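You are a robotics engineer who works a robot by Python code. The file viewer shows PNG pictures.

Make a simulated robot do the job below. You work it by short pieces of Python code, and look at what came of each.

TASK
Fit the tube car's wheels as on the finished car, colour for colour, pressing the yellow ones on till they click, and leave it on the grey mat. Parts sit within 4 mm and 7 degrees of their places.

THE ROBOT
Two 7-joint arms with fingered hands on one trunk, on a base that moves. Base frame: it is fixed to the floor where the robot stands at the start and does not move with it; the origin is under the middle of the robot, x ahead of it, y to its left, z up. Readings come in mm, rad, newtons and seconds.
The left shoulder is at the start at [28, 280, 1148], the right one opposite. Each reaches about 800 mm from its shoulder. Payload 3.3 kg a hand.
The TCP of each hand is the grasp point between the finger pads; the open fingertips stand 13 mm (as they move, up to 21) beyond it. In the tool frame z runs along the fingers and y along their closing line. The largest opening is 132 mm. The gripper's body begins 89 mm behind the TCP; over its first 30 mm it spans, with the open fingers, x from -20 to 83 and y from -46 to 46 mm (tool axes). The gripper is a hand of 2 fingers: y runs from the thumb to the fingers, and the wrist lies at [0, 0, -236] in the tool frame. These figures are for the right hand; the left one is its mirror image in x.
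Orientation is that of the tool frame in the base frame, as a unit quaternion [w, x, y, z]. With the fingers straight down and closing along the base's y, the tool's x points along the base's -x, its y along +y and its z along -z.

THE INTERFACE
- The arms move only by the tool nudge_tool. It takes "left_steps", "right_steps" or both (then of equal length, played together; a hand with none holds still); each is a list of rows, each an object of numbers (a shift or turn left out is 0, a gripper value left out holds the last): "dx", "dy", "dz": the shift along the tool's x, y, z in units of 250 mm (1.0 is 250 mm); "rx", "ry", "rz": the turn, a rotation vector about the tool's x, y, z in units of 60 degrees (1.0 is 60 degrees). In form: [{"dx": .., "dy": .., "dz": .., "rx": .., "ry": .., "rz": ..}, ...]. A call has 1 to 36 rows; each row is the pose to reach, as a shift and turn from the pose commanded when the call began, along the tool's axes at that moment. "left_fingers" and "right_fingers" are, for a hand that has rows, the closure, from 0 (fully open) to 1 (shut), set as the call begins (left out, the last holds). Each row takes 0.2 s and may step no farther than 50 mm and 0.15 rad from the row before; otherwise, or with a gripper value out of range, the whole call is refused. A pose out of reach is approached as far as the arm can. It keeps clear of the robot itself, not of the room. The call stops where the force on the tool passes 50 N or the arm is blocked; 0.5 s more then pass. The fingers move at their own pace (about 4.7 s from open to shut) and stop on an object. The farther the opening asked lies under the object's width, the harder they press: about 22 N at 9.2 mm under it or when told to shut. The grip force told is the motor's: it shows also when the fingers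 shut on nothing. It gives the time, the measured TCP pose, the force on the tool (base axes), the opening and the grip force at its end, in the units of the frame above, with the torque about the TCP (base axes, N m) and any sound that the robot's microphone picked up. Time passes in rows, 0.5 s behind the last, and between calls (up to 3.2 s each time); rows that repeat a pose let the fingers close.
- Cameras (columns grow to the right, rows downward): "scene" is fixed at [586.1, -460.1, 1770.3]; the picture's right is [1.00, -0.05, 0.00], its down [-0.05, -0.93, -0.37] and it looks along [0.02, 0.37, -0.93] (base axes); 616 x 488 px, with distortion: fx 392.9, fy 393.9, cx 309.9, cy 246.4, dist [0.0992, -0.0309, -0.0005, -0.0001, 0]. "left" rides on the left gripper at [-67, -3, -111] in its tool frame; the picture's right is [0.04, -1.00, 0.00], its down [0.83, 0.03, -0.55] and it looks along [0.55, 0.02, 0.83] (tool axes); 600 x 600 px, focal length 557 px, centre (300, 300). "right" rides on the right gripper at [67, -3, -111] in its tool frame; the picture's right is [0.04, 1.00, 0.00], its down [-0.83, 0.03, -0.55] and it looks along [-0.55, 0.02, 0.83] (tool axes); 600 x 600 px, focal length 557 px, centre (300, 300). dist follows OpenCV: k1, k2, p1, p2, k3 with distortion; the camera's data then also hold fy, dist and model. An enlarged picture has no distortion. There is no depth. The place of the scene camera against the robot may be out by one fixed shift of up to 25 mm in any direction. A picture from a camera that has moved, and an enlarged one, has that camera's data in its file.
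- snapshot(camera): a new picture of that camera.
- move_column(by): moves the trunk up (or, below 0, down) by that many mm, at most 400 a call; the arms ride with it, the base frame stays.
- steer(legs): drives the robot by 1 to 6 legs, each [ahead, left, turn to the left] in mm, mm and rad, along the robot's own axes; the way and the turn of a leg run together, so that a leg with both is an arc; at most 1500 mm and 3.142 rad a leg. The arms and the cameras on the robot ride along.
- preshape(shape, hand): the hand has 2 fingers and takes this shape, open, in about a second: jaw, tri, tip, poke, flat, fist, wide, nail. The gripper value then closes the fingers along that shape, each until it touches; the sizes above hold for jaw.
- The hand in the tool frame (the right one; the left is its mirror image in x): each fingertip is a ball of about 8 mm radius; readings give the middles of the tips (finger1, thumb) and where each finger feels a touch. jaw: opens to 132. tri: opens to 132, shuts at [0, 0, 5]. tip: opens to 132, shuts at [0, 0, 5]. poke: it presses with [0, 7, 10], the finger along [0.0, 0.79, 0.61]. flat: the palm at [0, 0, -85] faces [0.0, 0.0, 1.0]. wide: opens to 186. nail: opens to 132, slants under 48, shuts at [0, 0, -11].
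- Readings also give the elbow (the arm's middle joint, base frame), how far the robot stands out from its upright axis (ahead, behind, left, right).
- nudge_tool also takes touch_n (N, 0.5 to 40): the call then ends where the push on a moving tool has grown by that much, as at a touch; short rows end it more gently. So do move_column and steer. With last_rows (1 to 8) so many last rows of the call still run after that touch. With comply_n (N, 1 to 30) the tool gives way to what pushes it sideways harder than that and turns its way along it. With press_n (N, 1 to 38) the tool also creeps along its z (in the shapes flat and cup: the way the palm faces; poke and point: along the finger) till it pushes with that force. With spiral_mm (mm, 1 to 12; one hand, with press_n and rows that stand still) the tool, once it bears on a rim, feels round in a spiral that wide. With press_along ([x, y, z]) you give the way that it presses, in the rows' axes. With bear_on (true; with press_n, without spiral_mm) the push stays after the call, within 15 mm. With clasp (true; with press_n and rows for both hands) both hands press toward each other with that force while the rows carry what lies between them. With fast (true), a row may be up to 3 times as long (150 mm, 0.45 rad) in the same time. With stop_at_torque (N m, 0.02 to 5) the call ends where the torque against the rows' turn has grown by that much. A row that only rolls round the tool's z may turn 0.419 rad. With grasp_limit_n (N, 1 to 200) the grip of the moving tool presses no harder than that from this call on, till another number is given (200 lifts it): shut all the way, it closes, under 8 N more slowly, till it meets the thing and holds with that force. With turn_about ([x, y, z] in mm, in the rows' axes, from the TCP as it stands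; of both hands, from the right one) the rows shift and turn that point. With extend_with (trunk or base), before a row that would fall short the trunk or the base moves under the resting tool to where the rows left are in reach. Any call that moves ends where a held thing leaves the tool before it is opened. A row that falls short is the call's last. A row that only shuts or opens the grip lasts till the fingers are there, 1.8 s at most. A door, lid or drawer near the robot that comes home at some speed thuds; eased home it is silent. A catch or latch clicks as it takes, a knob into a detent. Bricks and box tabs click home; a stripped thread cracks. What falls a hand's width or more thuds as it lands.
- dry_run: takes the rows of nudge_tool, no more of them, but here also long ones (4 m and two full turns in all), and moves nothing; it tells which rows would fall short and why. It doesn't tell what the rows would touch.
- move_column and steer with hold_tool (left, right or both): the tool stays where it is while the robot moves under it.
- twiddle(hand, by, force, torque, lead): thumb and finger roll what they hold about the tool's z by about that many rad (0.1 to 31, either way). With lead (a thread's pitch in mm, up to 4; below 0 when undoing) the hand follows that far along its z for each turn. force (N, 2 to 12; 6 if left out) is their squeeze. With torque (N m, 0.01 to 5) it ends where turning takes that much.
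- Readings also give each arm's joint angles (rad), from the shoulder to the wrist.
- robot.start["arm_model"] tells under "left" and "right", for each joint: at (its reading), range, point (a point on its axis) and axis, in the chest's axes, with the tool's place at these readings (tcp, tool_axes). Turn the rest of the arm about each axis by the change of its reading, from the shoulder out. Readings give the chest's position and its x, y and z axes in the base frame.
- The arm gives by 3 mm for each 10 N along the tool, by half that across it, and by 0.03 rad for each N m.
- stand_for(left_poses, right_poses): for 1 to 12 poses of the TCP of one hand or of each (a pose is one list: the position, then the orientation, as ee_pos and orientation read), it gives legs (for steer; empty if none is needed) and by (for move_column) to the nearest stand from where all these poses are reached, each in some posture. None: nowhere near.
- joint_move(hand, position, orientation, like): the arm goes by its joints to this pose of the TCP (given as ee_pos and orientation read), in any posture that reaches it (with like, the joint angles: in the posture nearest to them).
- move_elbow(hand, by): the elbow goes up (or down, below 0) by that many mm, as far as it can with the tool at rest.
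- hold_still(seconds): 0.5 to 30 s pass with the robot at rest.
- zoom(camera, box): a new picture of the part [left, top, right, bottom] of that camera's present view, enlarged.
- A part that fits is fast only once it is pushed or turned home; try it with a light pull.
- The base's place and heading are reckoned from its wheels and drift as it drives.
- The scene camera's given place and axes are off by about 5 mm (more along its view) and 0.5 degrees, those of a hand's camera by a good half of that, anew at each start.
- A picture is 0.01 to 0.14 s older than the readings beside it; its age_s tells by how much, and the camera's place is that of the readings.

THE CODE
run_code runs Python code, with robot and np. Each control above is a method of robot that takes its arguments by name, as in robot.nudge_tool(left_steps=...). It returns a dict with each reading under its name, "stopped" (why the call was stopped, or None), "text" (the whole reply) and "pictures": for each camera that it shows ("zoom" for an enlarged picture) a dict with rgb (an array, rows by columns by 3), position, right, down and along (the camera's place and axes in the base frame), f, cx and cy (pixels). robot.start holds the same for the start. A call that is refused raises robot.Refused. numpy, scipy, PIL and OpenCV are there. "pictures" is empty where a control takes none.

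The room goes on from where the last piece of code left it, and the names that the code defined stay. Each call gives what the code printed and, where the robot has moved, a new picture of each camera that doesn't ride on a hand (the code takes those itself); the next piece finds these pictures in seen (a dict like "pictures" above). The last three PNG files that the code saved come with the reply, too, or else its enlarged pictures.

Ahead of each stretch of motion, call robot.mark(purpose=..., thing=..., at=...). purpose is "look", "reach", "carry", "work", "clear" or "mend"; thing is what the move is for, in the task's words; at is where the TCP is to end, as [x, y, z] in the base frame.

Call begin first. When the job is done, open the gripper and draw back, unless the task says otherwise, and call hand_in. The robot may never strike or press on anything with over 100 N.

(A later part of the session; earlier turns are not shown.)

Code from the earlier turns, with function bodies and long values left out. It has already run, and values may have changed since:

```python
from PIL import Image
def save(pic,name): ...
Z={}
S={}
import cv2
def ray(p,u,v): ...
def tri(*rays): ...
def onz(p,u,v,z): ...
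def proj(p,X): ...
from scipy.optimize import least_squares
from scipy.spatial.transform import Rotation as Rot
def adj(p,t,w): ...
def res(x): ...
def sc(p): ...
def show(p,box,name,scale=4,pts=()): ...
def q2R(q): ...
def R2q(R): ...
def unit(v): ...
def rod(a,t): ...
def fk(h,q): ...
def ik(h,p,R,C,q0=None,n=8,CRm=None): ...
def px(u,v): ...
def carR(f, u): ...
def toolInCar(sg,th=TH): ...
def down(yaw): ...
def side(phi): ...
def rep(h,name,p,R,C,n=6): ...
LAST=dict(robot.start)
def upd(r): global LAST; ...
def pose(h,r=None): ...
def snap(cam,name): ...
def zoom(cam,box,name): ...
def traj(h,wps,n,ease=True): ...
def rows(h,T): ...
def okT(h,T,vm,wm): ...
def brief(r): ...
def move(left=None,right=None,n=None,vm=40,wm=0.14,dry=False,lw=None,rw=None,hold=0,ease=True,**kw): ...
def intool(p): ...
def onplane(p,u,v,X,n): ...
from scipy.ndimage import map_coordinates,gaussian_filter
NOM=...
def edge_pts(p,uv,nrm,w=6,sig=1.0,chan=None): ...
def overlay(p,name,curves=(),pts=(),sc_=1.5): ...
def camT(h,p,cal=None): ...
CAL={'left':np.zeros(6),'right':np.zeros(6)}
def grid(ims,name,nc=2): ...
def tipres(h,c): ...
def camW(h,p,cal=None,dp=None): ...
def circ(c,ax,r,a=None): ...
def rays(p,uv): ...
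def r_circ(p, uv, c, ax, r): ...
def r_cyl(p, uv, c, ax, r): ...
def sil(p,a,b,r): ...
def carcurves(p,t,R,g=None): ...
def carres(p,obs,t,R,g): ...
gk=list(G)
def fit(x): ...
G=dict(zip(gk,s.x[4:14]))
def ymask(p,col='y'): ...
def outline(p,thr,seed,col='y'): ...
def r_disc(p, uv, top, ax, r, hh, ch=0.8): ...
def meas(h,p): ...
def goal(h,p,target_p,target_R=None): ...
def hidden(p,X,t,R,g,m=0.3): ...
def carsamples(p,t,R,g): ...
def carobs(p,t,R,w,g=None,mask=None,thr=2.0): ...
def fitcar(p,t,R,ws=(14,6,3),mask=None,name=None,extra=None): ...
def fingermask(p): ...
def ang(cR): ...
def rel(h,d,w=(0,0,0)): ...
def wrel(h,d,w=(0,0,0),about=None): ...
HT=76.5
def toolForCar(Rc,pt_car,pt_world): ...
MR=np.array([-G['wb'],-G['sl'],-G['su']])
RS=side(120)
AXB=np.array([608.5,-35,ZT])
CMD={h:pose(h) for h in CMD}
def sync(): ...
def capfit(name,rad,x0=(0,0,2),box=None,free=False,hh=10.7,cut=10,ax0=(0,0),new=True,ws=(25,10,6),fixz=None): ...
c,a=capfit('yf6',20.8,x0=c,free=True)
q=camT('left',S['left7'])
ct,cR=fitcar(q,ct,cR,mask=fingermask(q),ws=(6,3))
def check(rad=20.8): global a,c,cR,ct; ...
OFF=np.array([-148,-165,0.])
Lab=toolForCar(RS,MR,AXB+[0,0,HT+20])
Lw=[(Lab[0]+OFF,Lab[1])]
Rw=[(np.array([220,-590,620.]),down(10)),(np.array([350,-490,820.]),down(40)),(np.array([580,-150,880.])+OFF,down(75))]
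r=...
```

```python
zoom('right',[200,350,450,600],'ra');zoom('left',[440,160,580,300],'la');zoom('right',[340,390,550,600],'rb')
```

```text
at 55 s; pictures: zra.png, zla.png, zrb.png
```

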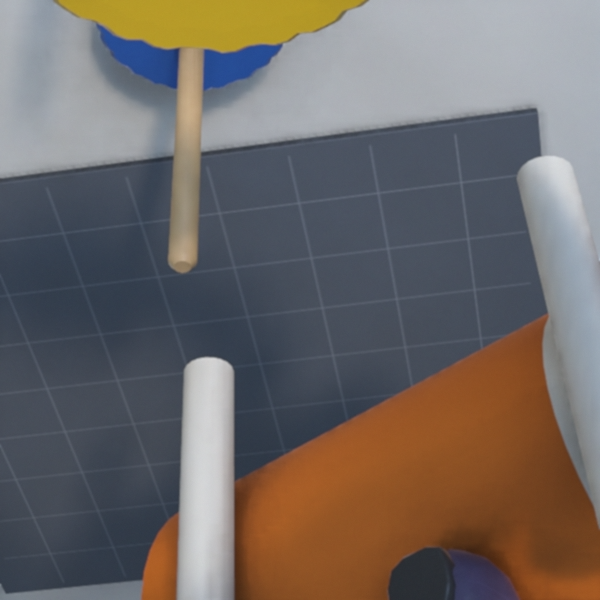

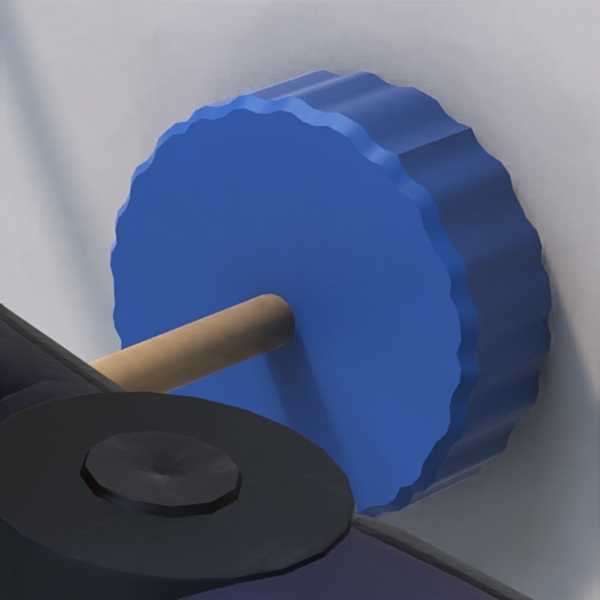

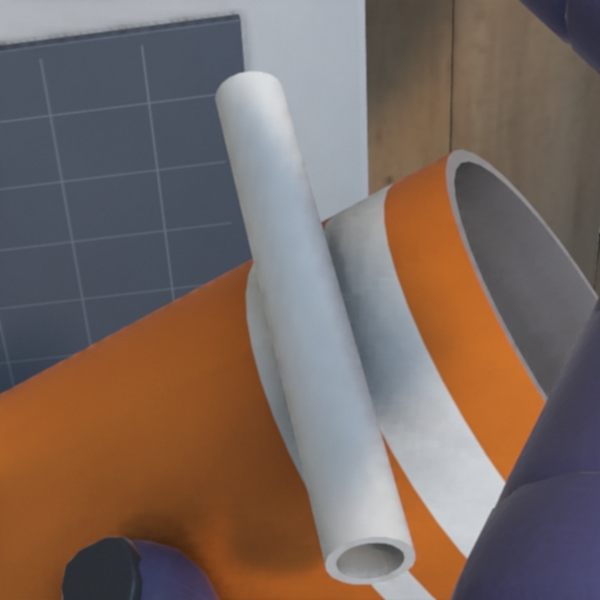

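```python
from scipy.spatial import ConvexHull
UP=np.array([0,0,1.])
def axleobs(p,base,ax,r,h0,h1,w):
    out=[]
    for s in sil(p,base+h0*ax,base+h1*ax,r):
        a=s[0]+np.linspace(0,1,14)[:,None]*(s[1]-s[0]);d=unit(s[1]-s[0]);out.append(edge_pts(p,a,np.tile([-d[1],d[0]],(len(a),1)),w,.8))
    e=np.concatenate(out);return e[np.isfinite(e[:,0])][:,:2]
def blueobs(p,seed,keep):
    ob=outline(p,0.4,seed,'b')[::8];return ob[keep(ob[:,0],ob[:,1])]
def joint(V,car0,ax0,rw0,tilt=False,verbose=True,capinfo=None):
    # V: list of (hand,pic,obs)
    g0=np.array(list(G.values()))
    def un(x):
        g=dict(zip(gk,g0+x[25:35]));ax=unit([x[35]/57.3,x[36]/57.3,1])
        return {'left':np.r_[x[:3],x[3:6]/57.3],'right':np.r_[x[6:9],x[9:12]/57.3]},car0[0]+x[12:15],Rot.from_rotvec(x[15:18]/57.3).as_matrix()@car0[1],x[18:21],x[21],x[22],x[23],x[24],g,ax
    def cam(h,p,dp,x): return camW(h,p,dp=dp[h]) if h!='scene' else adj(sc(p),x[37:40],np.zeros(3))
    def f(x):
        dp,t,R,b,rw,ra,ht,hw,g,ax=un(x)
        r=[x[:3]/1.2,x[3:6]/.3,x[6:9]/1.5,x[9:12]/.3,x[25:35]/.1,[(rw-rw0)/.15,(ra-2.5)/.3,(ht-HT)/1.5,(hw-10.7)/.4],x[35:37]/(3 if tilt else .02),x[37:40]/8];e=[]
        for h,p,o in V:
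            q=cam(h,p,dp,x);k=1/max(1,p['f']/1200)
            if 'car' in o: e.append(k*carres(q,o['car'],t,R,g))
            if 'axle' in o: e.append(k*r_cyl(q,o['axle'],b,ax,ra))
            if 'tip' in o: e.append(2*k*(proj(q,b+ht*ax)-o['tip']))
            if 'wheel' in o: e.append(.5*k*r_disc(q,o['wheel'],b+hw*ax,-ax,rw,hw))
        e=np.concatenate(e);e=np.sign(e)*np.sqrt(np.log1p(e*e*2)/2)
        return np.r_[np.concatenate(r),e]
    x0=joint.x if joint.x is not None else np.r_[np.zeros(18),ax0,rw0,2.5,HT,10.7,np.zeros(15)]
    s=least_squares(f,x0,max_nfev=40);joint.x=s.x;x=s.x
    dp,t,R,b,rw,ra,ht,hw,g,ax=un(x)
    if verbose: print('cost',round(s.cost,1),len(s.fun),'dpL',x[:6],'dpR',x[6:12],'axle',b,np.round([rw,ra,ht,hw],2),'tilt',x[35:37],'dG',x[25:35],'scene',x[37:40])
    return dict(cam=lambda h,p:cam(h,p,dp,x),t=t,R=R,b=b,rw=rw,ra=ra,ht=ht,hw=hw,g=g,ax=ax,s=s)
def report(J,sg):
    g=J['g'];m=J['t']+J['R']@[sg*g['wb'],-g['sl'],-g['su']];tip=J['b']+J['ht']*J['ax']
    print('mouth',m,'tip',tip,'tip-mouth',tip-m,'sleeve dir (deg)',np.degrees(J['R'][:2,1]));return m,tip
def drawJ(J,V,name):
    ims=[]
    for h,p,o in V:
        q=J['cam'](h,p);b,ax=J['b'],J['ax']
        C=carcurves(q,J['t'],J['R'],J['g'])+sil(q,b+J['hw']*ax,b+J['ht']*ax,J['ra'])+[proj(q,circ(b+z*ax,ax,r)) for z,r in[(.8,J['rw']),(J['hw']-.8,J['rw']),(J['ht'],1.7)]]
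        P=[np.atleast_2d(v)[:,:2] for k,v in o.items() if k!='car']+[np.atleast_2d(v) for v in o.get('car',{}).values()]
        ims.append(overlay(p,None,C,np.concatenate(P),sc_=1.2))
    grid(ims,name)
tl,Rl=meas('left',S['left8']);car0=(tl+Rl@ct,Rl@cR)
V=[('left',S['left8'],dict(car=carobs(camW('left',S['left8']),*car0,3,mask=fingermask(S['left8'])))),
   ('left',Z['la'],dict(wheel=blueobs(Z['la'],(300,200),lambda u,v:(v<335)|((u>390)&(v<500))),axle=[(120,350),(180,326),(240,302),(200,379),(240,363),(275,349)])),
   ('right',Z['ra'],dict(tip=(182.5,266.5),axle=[(178,70),(174,150),(169,240),(204,70),(201,150),(198,240)],wheel=blueobs(Z['ra'],(140,60),lambda u,v:(v>56)&((u<170)|(u>212))),
        car=dict(Rs=[(183,400),(180,500),(177,590),(234,400),(234,500),(235,590)],Rrc=[(209,357),(195,360),(224,360)],tube=[(300,446),(400,393),(500,340)],Fs=[(525,215),(541,285),(582,200),(595,245)],Frc=[(546,156)]))),
   ('right',Z['rb'],dict(car=dict(Fl=(370.5,561),Frc=[(248,71)],tube=[(100,341),(200,288),(420,169)],Fs=[(229,160),(320,530),(302,160),(401,510)])))]
joint.x=None;J=joint(V,car0,AXB,20.8,verbose=False)
for w in (6,3):
    for i in (2,3):
        h,p,o=V[i];q=J['cam'](h,p);fm=fingermask(p)
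        o['car']={k:v for k,v in carobs(q,J['t'],J['R'],w,J['g'],mask=fm).items() if k not in('s2','s3','s4')}
    V[1][2]['axle']=axleobs(J['cam']('left',Z['la']),J['b'],UP,J['ra'],14,25,w);V[2][2]['axle']=axleobs(J['cam']('right',Z['ra']),J['b'],UP,J['ra'],28,73,w)
    J=joint(V,car0,AXB,20.8)
m,tip=report(J,-1);drawJ(J,V,'j.png')
```

```text
cost 106.8 746 dpL [ 0.13  0.37  0.67 -0.09  0.18  0.04] dpR [-0.2  -0.58 -1.05  0.21 -0.18 -0.02] axle [612.31 -38.68 759.97] [20.69  2.52 77.65 11.16] tilt [-0.  0.] dG [ 0.06 -0.02 -0.1   0.07 -0.02 -0.13  0.07 -0.06  0.1  -0.07] scene [-0.  0.  0.]
cost 96.0 749 dpL [ 0.13  0.37  0.66 -0.1   0.19  0.04] dpR [-0.2  -0.58 -1.03  0.22 -0.18 -0.02] axle [612.3  -38.7  759.96] [20.69  2.52 77.7  11.16] tilt [-0.  0.] dG [ 0.05 -0.01 -0.09  0.09 -0.03 -0.13  0.06 -0.07  0.1  -0.07] scene [ 0.  0. -0.]
mouth [607.94 -36.13 857.7 ] tip [612.3  -38.7  837.66] tip-mouth [  4.37  -2.57 -20.04] sleeve dir (deg) [-0.05  0.7 ]
at 55 s; pictures: j.png
```

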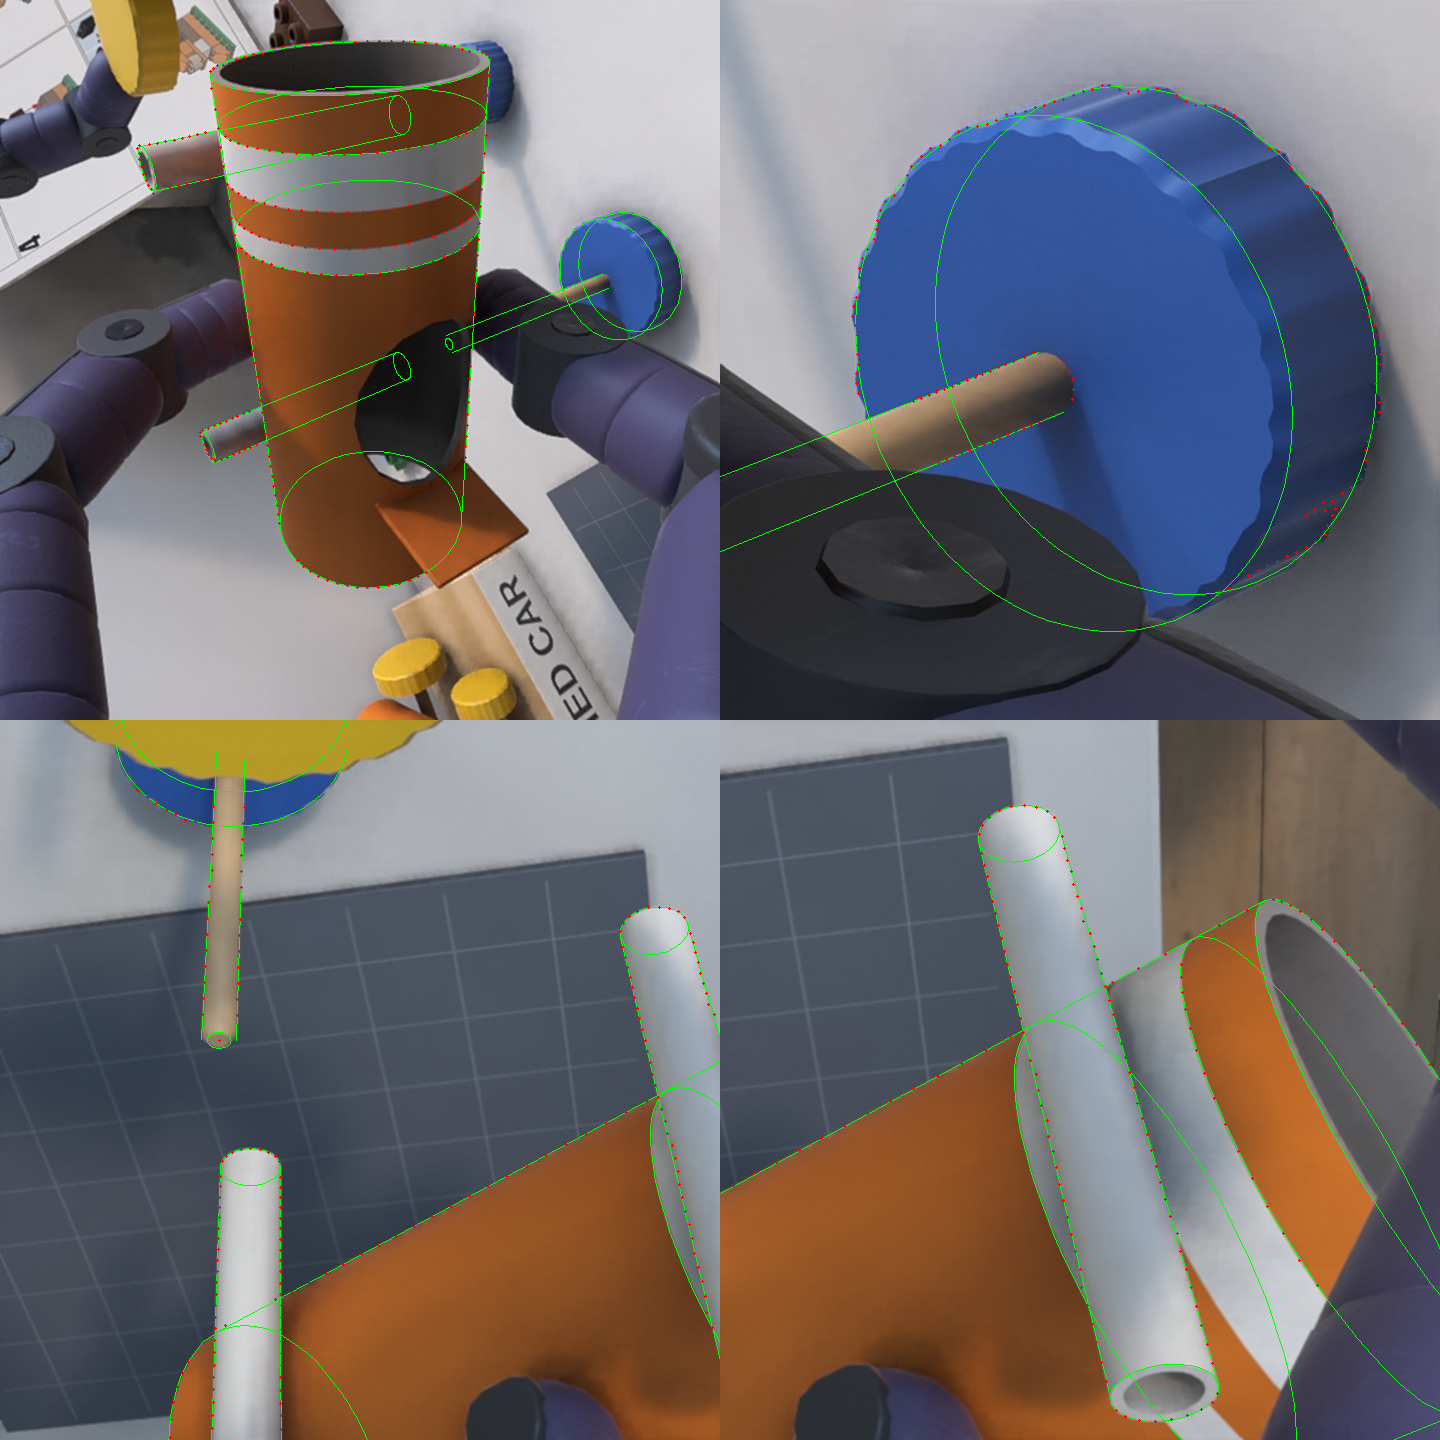

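```python
HT=77.6;G=dict(J['g'])
def align(J,sg,gap):
    m,tip=report(J,sg);w=np.degrees(np.cross(J['R'][:,1],J['ax']));d=tip+[0,0,gap]-m
    Q=Rot.from_rotvec(np.radians(w)).as_matrix()
    return wrel('left',d,w,about=m),(m+d+Q@(J['t']-m),Q@J['R'])
def colmask(p,kind):
    im=gaussian_filter(p['rgb'].astype(float),(1,1,0));r_,g_,b_=im[...,0],im[...,1],im[...,2]
    if kind=='wood': m=(r_>g_+4)&(g_>b_+4)&(g_>0.7*r_)&(b_>0.45*r_)
    return cv2.dilate(m.astype(np.uint8),np.ones((5,5)))>0
def autoobs(J,h,p,car,w,parts,hr=(14,75)):
    q=J['cam'](h,p);o={}
    if 'c' in parts: o['car']={k:v for k,v in carobs(q,*car,w,J['g'],mask=fingermask(p)).items() if h=='left' or k not in('s2','s3','s4')}
    if 'a' in parts:
        e=np.concatenate([axleobs(q,J['b'],J['ax'],J['ra'],a_,b_,w*1.5) for a_,b_ in [(hr[0],(hr[0]+hr[1])/2),((hr[0]+hr[1])/2+1,hr[1])]]);mk=colmask(p,'wood');e=e[mk[e[:,1].astype(int),e[:,0].astype(int)]]
        if len(e): o['axle']=e
    if 'w' in parts:
        m=(ymask(p,'b')>0.55).astype(np.uint8);cs,_=cv2.findContours(m,cv2.RETR_EXTERNAL,cv2.CHAIN_APPROX_NONE)
        if len(cs):
            ob=np.concatenate([c_[:,0] for c_ in cs])[::6].astype(float);ob=ob[np.abs(r_disc(q,ob,J['b']+J['hw']*J['ax'],-J['ax'],J['rw'],J['hw']))<w*2]
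            if len(ob): o['wheel']=ob
    return o
def boxat(h,X,half):
    q=dict(S['right12']);q.update(NOM[h]);q=adj(q,CAL[h][:3],CAL[h][3:]);t,R=pose(h);c_=np.clip(proj(q,R.T@(np.array(X)-t)),half,600-half);return [c_[0]-half,c_[1]-half,c_[0]+half,c_[1]+half]
def refit(J,car,views,rw0,tilt=False,extra={},ws=(10,5,3)):
    J=dict(J);joint.x=None;car0=car
    for w in ws:
        V=[(h,p,{**autoobs(J,h,p,car,w,parts,hr),**extra.get(i,{})}) for i,(h,p,parts,hr) in enumerate(views)]
        V=[v for v in V if v[2]]
        J=joint(V,car0,J['b'],rw0,tilt=tilt,verbose=(w==ws[-1]));car=(J['t'],J['R'])
    drawJ(J,V,'j.png');return J
g,car=align(J,-1,2.5)
r=move(left=[g],vm=6)
snap('left','left9');snap('right','right14');zoom('left',boxat('left',J['b']+[0,0,12],75),'la');zoom('right',[200,370,370,540],'ra')
J=refit(J,car,[('left',S['left9'],'c',None),('left',Z['la'],'aw',(14,30)),('right',S['right14'],'c',None),('right',Z['ra'],'caw',(28,74))],20.7)
m,tip=report(J,-1)
```

```text
mouth [607.94 -36.13 857.7 ] tip [612.3  -38.7  837.66] tip-mouth [  4.37  -2.57 -20.04] sleeve dir (deg) [-0.05  0.7 ]
t 56.8 stopped: None
left [566.9, -31.2, 871.8] [0.46, 0.849, 0.229, 0.124] F [-0.7, -0.9, 0.4] T [0.01, 0.01, -0.01] w 37.2 g 15.0 [[0.0, 25.1, 5.0], [0.3, -27.3, 3.6]] q [0.911, 0.475, -1.18, 2.053, -0.682, -0.674, 1.323] | cmd [568.29 -29.08 868.69]
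right [578.5, -150.8, 880.1] [-0.001, -0.608, 0.794, 0.0] F [0.0, 0.0, 0.5] T [-0.02, -0.02, 0.0] w 37.6 g 4.9 [[-0.3, 26.4, -11.2], [0.8, -26.7, -11.2]] q [1.969, 0.236, -1.972, 1.637, -1.236, 0.325, 0.075] | cmd [ 579.38 -147.46  880.  ]
left_touch: [[-0.1, 21.6, 4.0], [-0.5, -21.7, 3.1]]
right_touch: [[0.1, 20.7, -11.3], [-0.4, -21.9, -11.3]]
left joints allow a turn about the tool's z of: [4.887, -2.094]
robot x, y, heading: [169.7, 6.0, -0.008]
chest position: [181.9, 3.2, 1147.7]
cost 62.4 841 dpL [ 0.17 -0.    0.36 -0.15  0.3   0.22] dpR [-0.26  0.01 -0.57  0.07 -0.13 -0.19] axle [612.29 -38.09 760.39] [20.62  2.52 77.6  11.16] tilt [-0. -0.] dG [-0.04  0.01 -0.02  0.03  0.03 -0.02  0.01 -0.01  0.03 -0.01] scene [ 0. -0.  0.]
mouth [612.13 -37.71 841.26] tip [612.29 -38.09 837.99] tip-mouth [ 0.16 -0.38 -3.28] sleeve dir (deg) [0.   0.21]
at 57 s; pictures: scene, zla.png, zra.png, j.png
```

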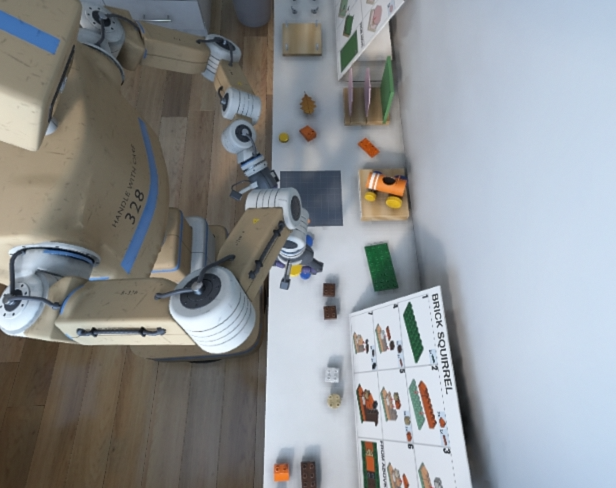

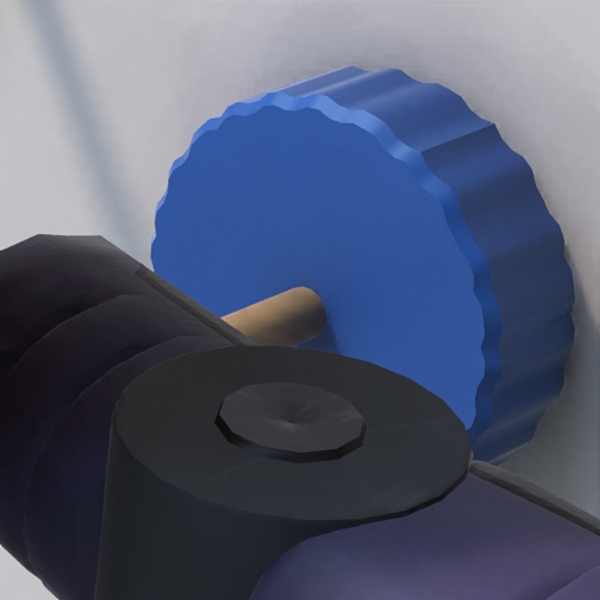

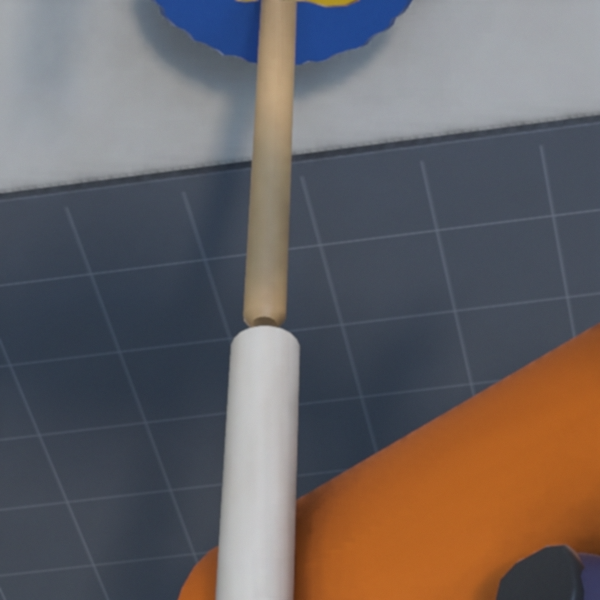

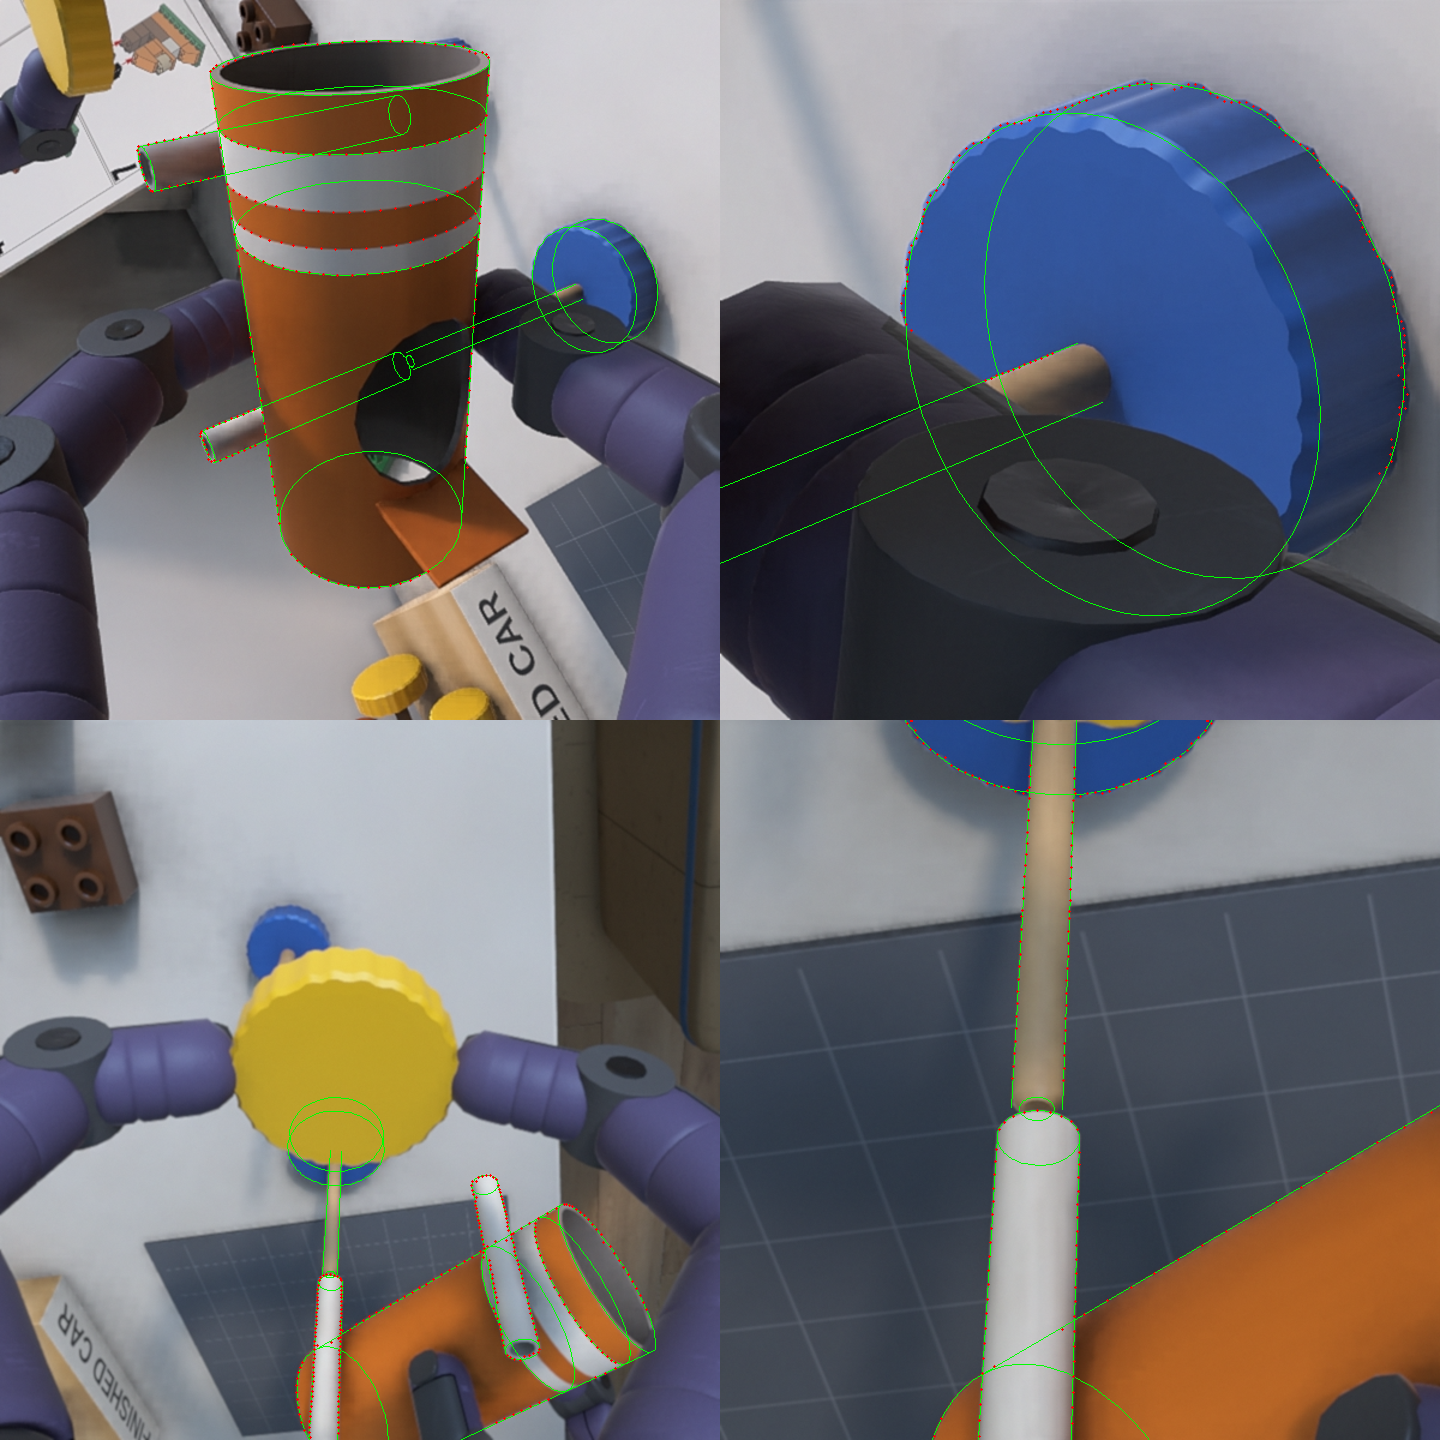

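```python
g1,_=align(J,-1,1.0);g,car=align(J,-1,-12)
r=move(left=[g1,g],n=6,ease=False,touch_n=2.0)
snap('left','left9');snap('right','right14');zoom('left',boxat('left',J['b']+[0,0,12],75),'la');zoom('right',[200,365,370,535],'ra')
J=refit(J,car,[('left',S['left9'],'c',None),('left',Z['la'],'w',(14,30)),('right',S['right14'],'c',None),('right',Z['ra'],'caw',(28,58))],20.7)
m,tip=report(J,-1)
```

```text
mouth [612.13 -37.71 841.26] tip [612.29 -38.09 837.99] tip-mouth [ 0.16 -0.38 -3.28] sleeve dir (deg) [0.   0.21]
mouth [612.13 -37.71 841.26] tip [612.29 -38.09 837.99] tip-mouth [ 0.16 -0.38 -3.28] sleeve dir (deg) [0.   0.21]
t 58.3 stopped: None
left [566.9, -32.3, 855.7] [0.456, 0.851, 0.229, 0.124] F [0.1, -0.2, 0.1] T [-0.02, 0.0, 0.0] w 37.2 g 15.0 [[0.0, 25.1, 5.0], [0.3, -27.3, 3.6]] q [0.878, 0.471, -1.196, 2.018, -0.632, -0.67, 1.251] | cmd [568.45 -29.56 853.44]
right [578.5, -150.8, 880.0] [-0.001, -0.608, 0.794, 0.0] F [-0.4, -0.3, 0.1] T [0.02, 0.02, 0.0] w 37.6 g 5.3 [[-0.3, 26.4, -11.2], [0.8, -26.7, -11.2]] q [1.969, 0.236, -1.972, 1.637, -1.236, 0.325, 0.075] | cmd [ 579.38 -147.46  880.  ]
left_touch: [[-0.5, 21.1, 3.6], [0.2, -22.7, 3.8]]
right_touch: [[-0.3, 20.8, -11.3], [0.2, -21.1, -11.1]]
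left joints allow a turn about the tool's z of: [4.712, -2.094]
robot x, y, heading: [169.7, 6.0, -0.008]
chest position: [181.9, 3.2, 1147.7]
cost 71.8 876 dpL [ 0.51  0.17  0.64 -0.16  0.24  0.31] dpR [-0.8  -0.26 -1.    0.08 -0.12 -0.24] axle [612.15 -38.16 759.8 ] [20.69  2.52 77.6  11.01] tilt [-0.  0.] dG [-0.04 -0.   -0.03  0.02  0.02 -0.01  0.02 -0.01  0.03 -0.  ] scene [-0. -0.  0.]
mouth [612.59 -38.25 825.27] tip [612.15 -38.16 837.4 ] tip-mouth [-0.44  0.08 12.13] sleeve dir (deg) [-0.06 -0.1 ]
at 58 s; pictures: scene, zla.png, zra.png, j.png
```

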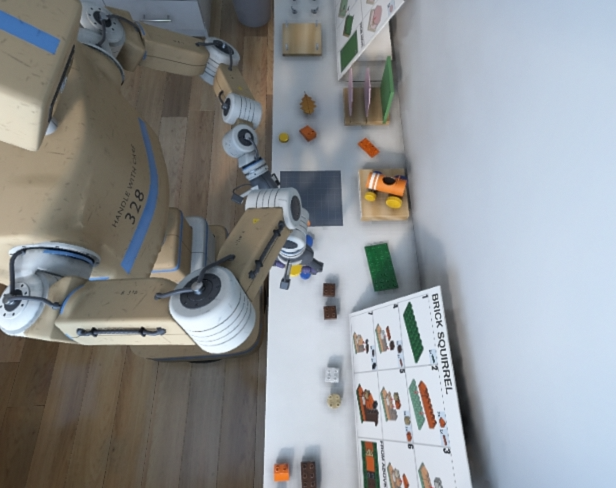

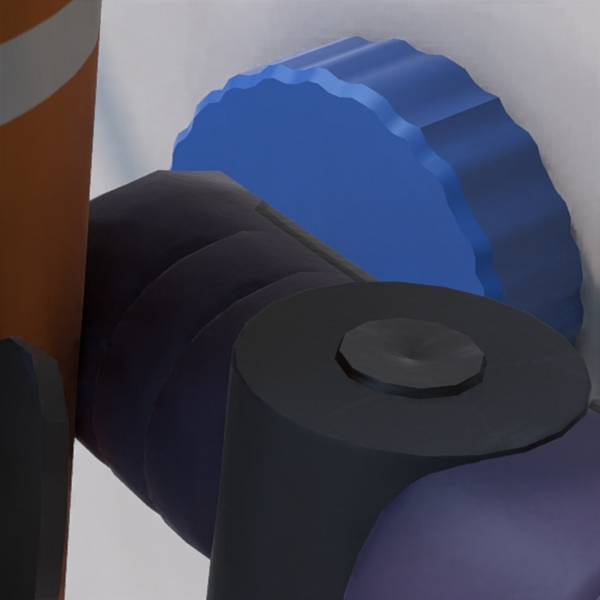

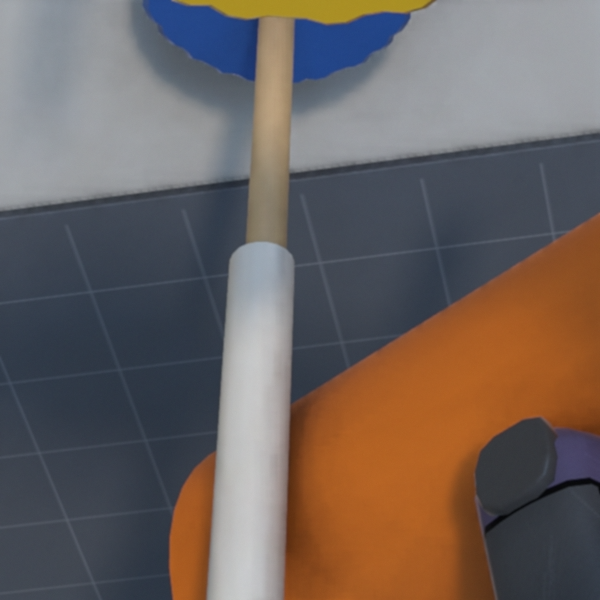

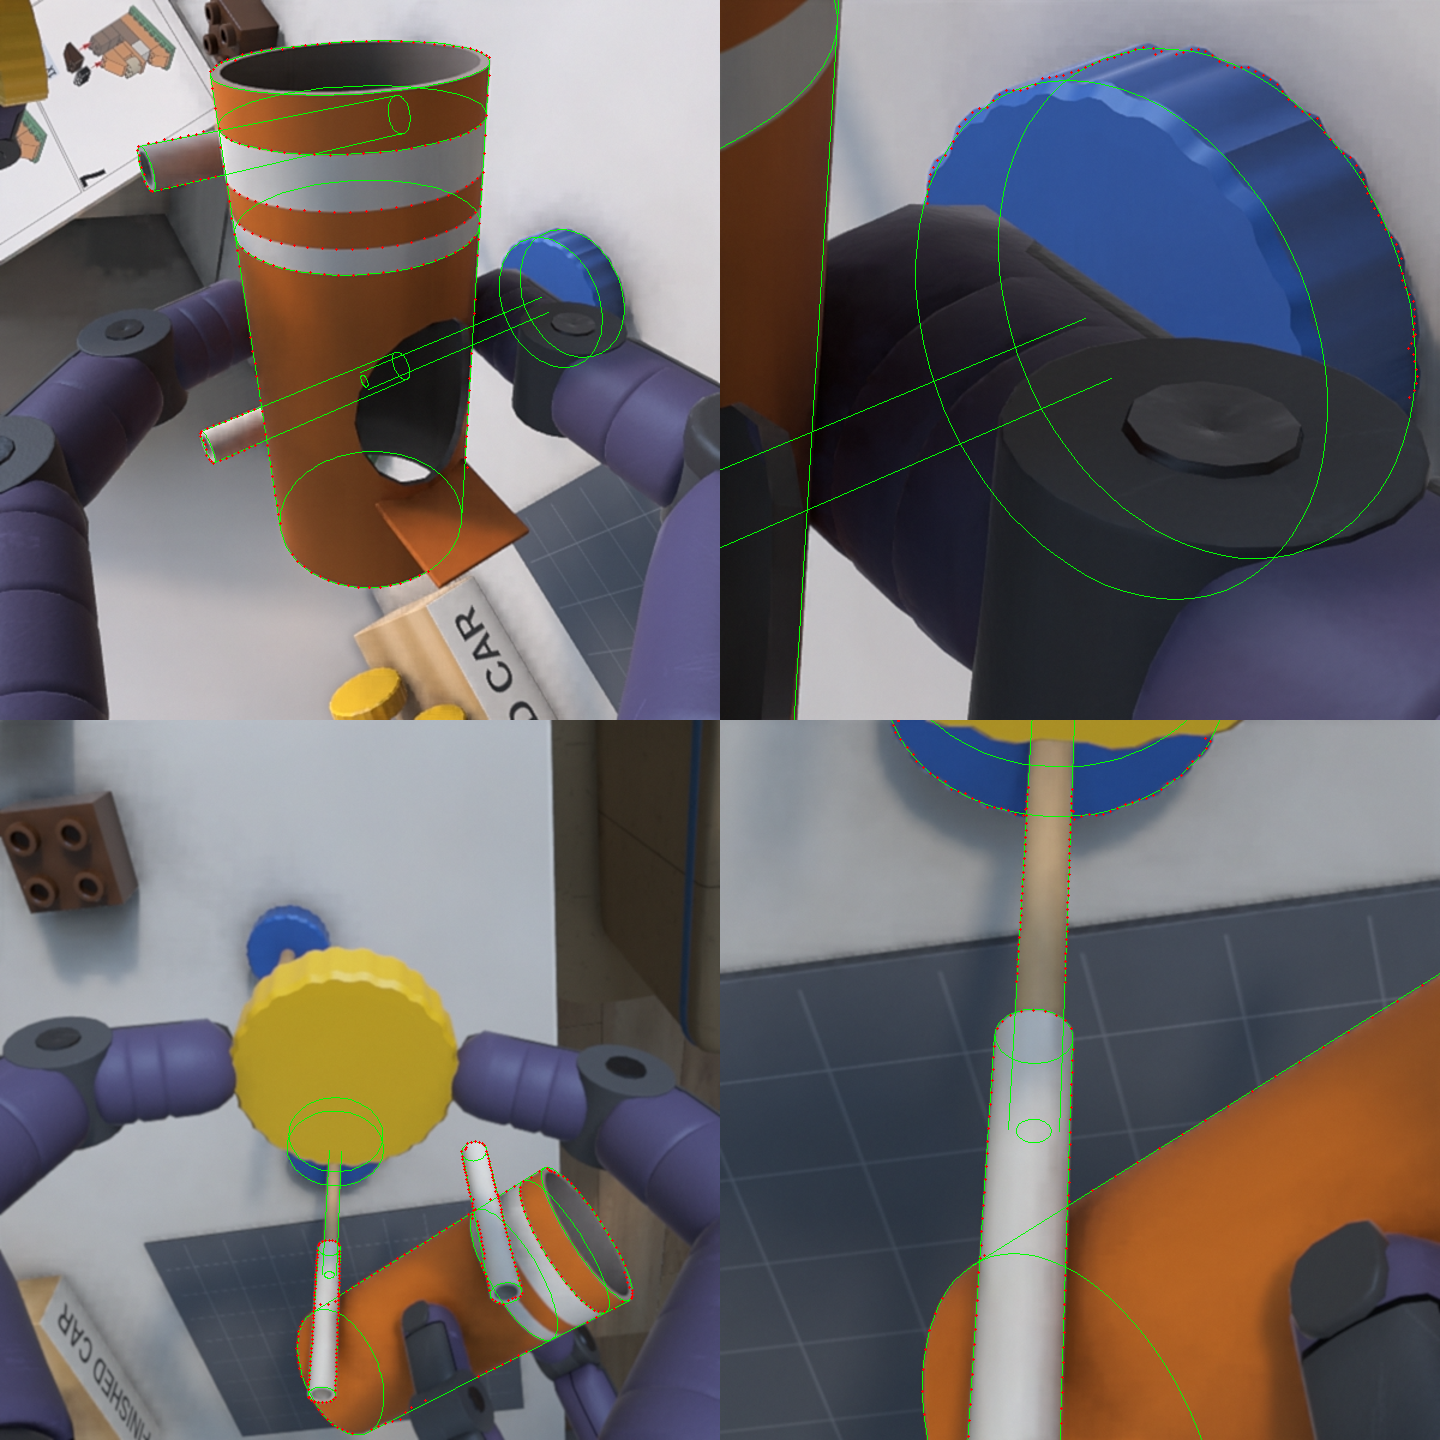

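```python
car=(J['t']+[-.4,0,-53.8],J['R'])
r=move(left=[wrel('left',[-.4,0.1,-53.8])],n=12,touch_n=2.0)
snap('left','left9');snap('right','right14');zoom('left',boxat('left',J['b']+[0,0,70],75),'la')
check()
snap('left','left9');snap('right','right14');save(Z['la'],'zla.png')
```

```text
t 61.4 stopped: None
left [566.7, -31.6, 801.2] [0.456, 0.851, 0.229, 0.124] F [-0.1, 0.3, 0.4] T [0.02, 0.01, -0.01] w 37.2 g 15.6 [[0.0, 25.1, 5.0], [0.3, -27.3, 3.6]] q [0.747, 0.471, -1.244, 1.901, -0.421, -0.604, 1.0] | cmd [568.05 -29.46 799.64]
right [578.5, -150.7, 880.1] [-0.001, -0.608, 0.794, 0.0] F [-0.3, 0.0, -0.2] T [0.0, 0.0, 0.0] w 37.6 g 6.0 [[-0.3, 26.4, -11.2], [0.8, -26.7, -11.2]] q [1.969, 0.236, -1.972, 1.637, -1.236, 0.326, 0.075] | cmd [ 579.38 -147.46  880.  ]
left_touch: [[-0.5, 20.3, 4.2], [-0.5, -21.6, 4.4]]
right_touch: [[0.3, 20.8, -10.6], [-0.1, -21.3, -11.2]]
left joints allow a turn about the tool's z of: [4.712, -2.618]
robot x, y, heading: [169.7, 6.0, -0.008]
chest position: [181.8, 3.3, 1147.7]
fit: n 232 median res 0.2
car in tool [ 2.71 -0.54  2.94] [ 0.59 -0.41 -0.34]
cap in tool [  0.17  -0.18 -12.81  -3.02   1.54] 1.44
at 61 s; pictures: scene, left9.png, right14.png, zla.png
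```

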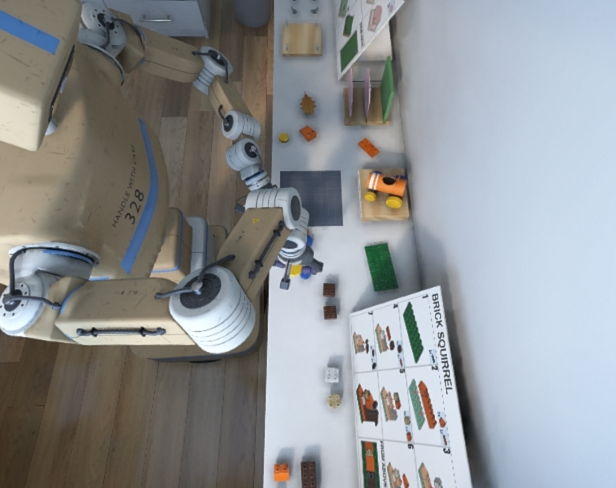

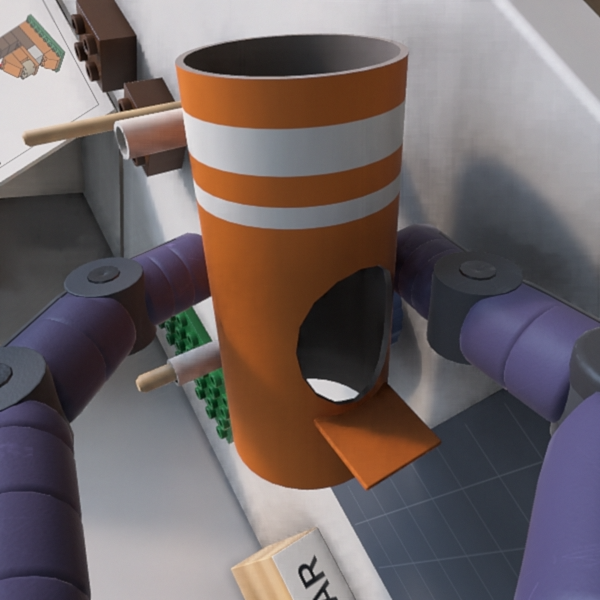

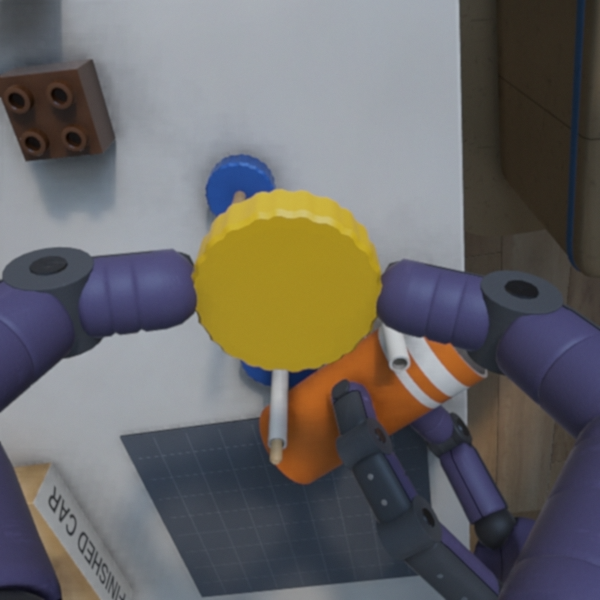

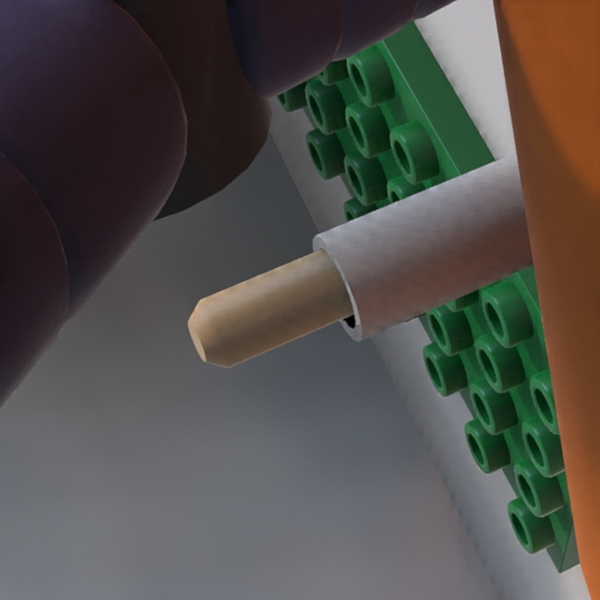

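```python
zoom('right',[230,390,330,490],'rt')
tl,Rl=meas('left',S['left9']);car=(tl+Rl@ct,Rl@cR)
def fingerpts(shape,half):
    J_={'jaw':[(half,4),(half+11,-16),(half+19,-45),(34,-88)],'nail':[(half,-11),(half+18,-20),(half+29-(27-half)*-.3,-48),(34,-88)]}[shape];P=[]
    for s in(1,-1):
        for a_,b_ in zip(J_,J_[1:]): P+=[[0,s*(a_[0]+(b_[0]-a_[0])*t),a_[1]+(b_[1]-a_[1])*t,10] for t in np.linspace(0,1,6)]
    P+=[[0,y,z,23] for y in(-24,0,24) for z in(-108,-130)]+[[0,0,z,46] for z in(-170,-200,-236)]
    return np.array(P,float)
def handW(h,ps,shape,half):
    P=np.r_[fingerpts(shape,half),[[(70 if h=='right' else -70),0,-120,22]]];return np.c_[P[:,:3]@ps[1].T+ps[0],P[:,3]]
def gap(A,B): return (np.linalg.norm(A[:,None,:3]-B[None,:,:3],axis=2)-A[:,None,3]-B[None,:,3]).min()
tipW=J['b']+[0,0,HT];corr=CMD['right'][0]-J['cam']('right',S['right14'])['toolW'][0];print(corr)
Rp=down(22)@Rot.from_rotvec(np.radians([0,2,0])).as_matrix()
Rw=[(np.array([617,-80,874.]),down(34)),(tipW+[0,0,10]-Rp@(c+11*a)+corr,Rp)]
A=handW('left',pose('left'),'jaw',26.5)
print([round(gap(A,handW('right',ps,'nail',27)),1) for ps in traj('right',Rw,12)],Rw[-1][0],Rp@a)
d=move(right=Rw,dry=True,vm=25)
```

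```text
[1.34 3.09 1.15]
[np.float64(93.0), np.float64(89.4), np.float64(83.1), np.float64(73.9), np.float64(63.0), np.float64(51.6), np.float64(40.8), np.float64(32.1), np.float64(25.6), np.float64(19.8), np.float64(20.8), np.float64(22.9)] [613.09 -35.36 846.74] [ 0.01  0.03 -1.  ]
9 every row is in reach
right fingertips at the last pose, as now bent (base frame): [[603.0, -13.0, 857.0], [623.0, -63.0, 857.0]]
at 61 s; pictures: scene, zrt.png
```

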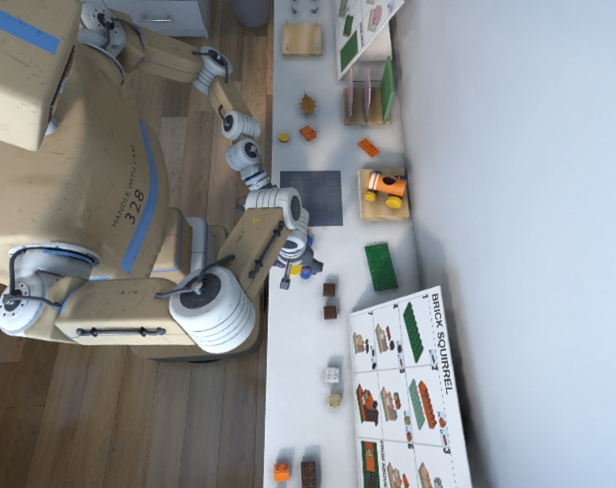

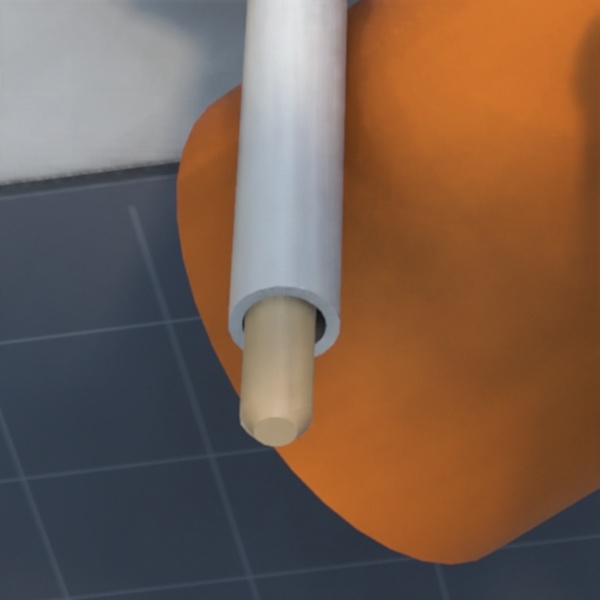

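```python
def fingermask(p):
    im=gaussian_filter(p['rgb'].astype(float),(1.5,1.5,0));m=((im[...,2]>im[...,1]*1.18)&(im[...,0]>im[...,1]-3)&(im.sum(2)<420))
    m|=(im[...,1]>0.72*im[...,0])&(im[...,2]<0.5*im[...,1])&(im[...,0]>im[...,1])
    m=cv2.dilate(cv2.morphologyEx(m.astype(np.uint8),cv2.MORPH_OPEN,np.ones((9,9))),np.ones((11,11)))
    return lambda a,k=None:m[np.clip(a[:,1].astype(int),0,m.shape[0]-1),np.clip(a[:,0].astype(int),0,m.shape[1]-1)]>0
car=(J['t']+[-.4,0,-54.2],J['R'])
J=refit(J,car,[('left',S['left9'],'c',None),('left',Z['la'],'ca',(69,75)),('right',S['right14'],'cw',None),('right',Z['rt'],'c',None)],20.7,extra={1:dict(tip=(196,339)),3:dict(tip=(275,431))},ws=(12,8,4,3))
m,tip=report(J,-1);tipC=J['R'].T@(tip-J['t']);print('tip in car',tipC,G['sl'])
Image.open('j.png').save('j0.png')
robot.mark(purpose='carry',thing='big yellow wheel onto the rear axle',at=[float(v) for v in Rw[-1][0]-[0,0,10]])
r=move(right=Rw,vm=25)
snap('left','left10');snap('right','right15');Image.open('j0.png').save('j.png')
```

```text
cost 62.8 604 dpL [ 0.38  0.31  0.63 -0.    0.14  0.16] dpR [-0.59 -0.48 -0.98  0.02 -0.05 -0.11] axle [612.72 -33.14 753.56] [20.68  2.47 79.31 10.58] tilt [-0.  0.] dG [-0.01 -0.05  0.08 -0.04  0.03  0.02  0.01 -0.01  0.03 -0.01] scene [-0. -0.  0.]
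mouth [611.38 -37.32 771.12] tip [612.72 -33.14 832.87] tip-mouth [ 1.34  4.18 61.75] sleeve dir (deg) [-0.23 -0.21]
tip in car [-36.53  33.68 -22.32] 28.019696281859048
t 63.8 stopped: None
left [566.4, -31.4, 801.0] [0.458, 0.85, 0.229, 0.124] F [-0.4, 0.1, -0.7] T [-0.03, -0.02, -0.01] w 37.2 g 15.4 [[0.0, 25.1, 5.0], [0.3, -27.3, 3.6]] q [0.745, 0.471, -1.246, 1.901, -0.419, -0.606, 0.998] | cmd [568.05 -29.46 799.64]
right [611.6, -38.0, 846.7] [-0.019, -0.192, 0.981, -0.004] F [0.6, 0.9, 0.2] T [0.0, -0.01, 0.03] w 37.6 g 5.2 [[-0.3, 26.4, -11.2], [0.8, -26.7, -11.2]] q [1.82, -0.271, -2.072, 0.908, -1.267, 0.52, 0.805] | cmd [613.09 -35.36 846.74]
left_touch: [[-0.5, 20.5, 4.3], [-0.2, -22.3, 4.9]]
right_touch: [[-0.1, 21.2, -11.4], [0.1, -20.8, -11.5]]
right joints allow a turn about the tool's z of: [2.269, -0.873]
robot x, y, heading: [169.7, 6.0, -0.008]
chest position: [181.2, 5.9, 1147.0]
at 64 s; pictures: scene, left10.png, right15.png, j.png
```

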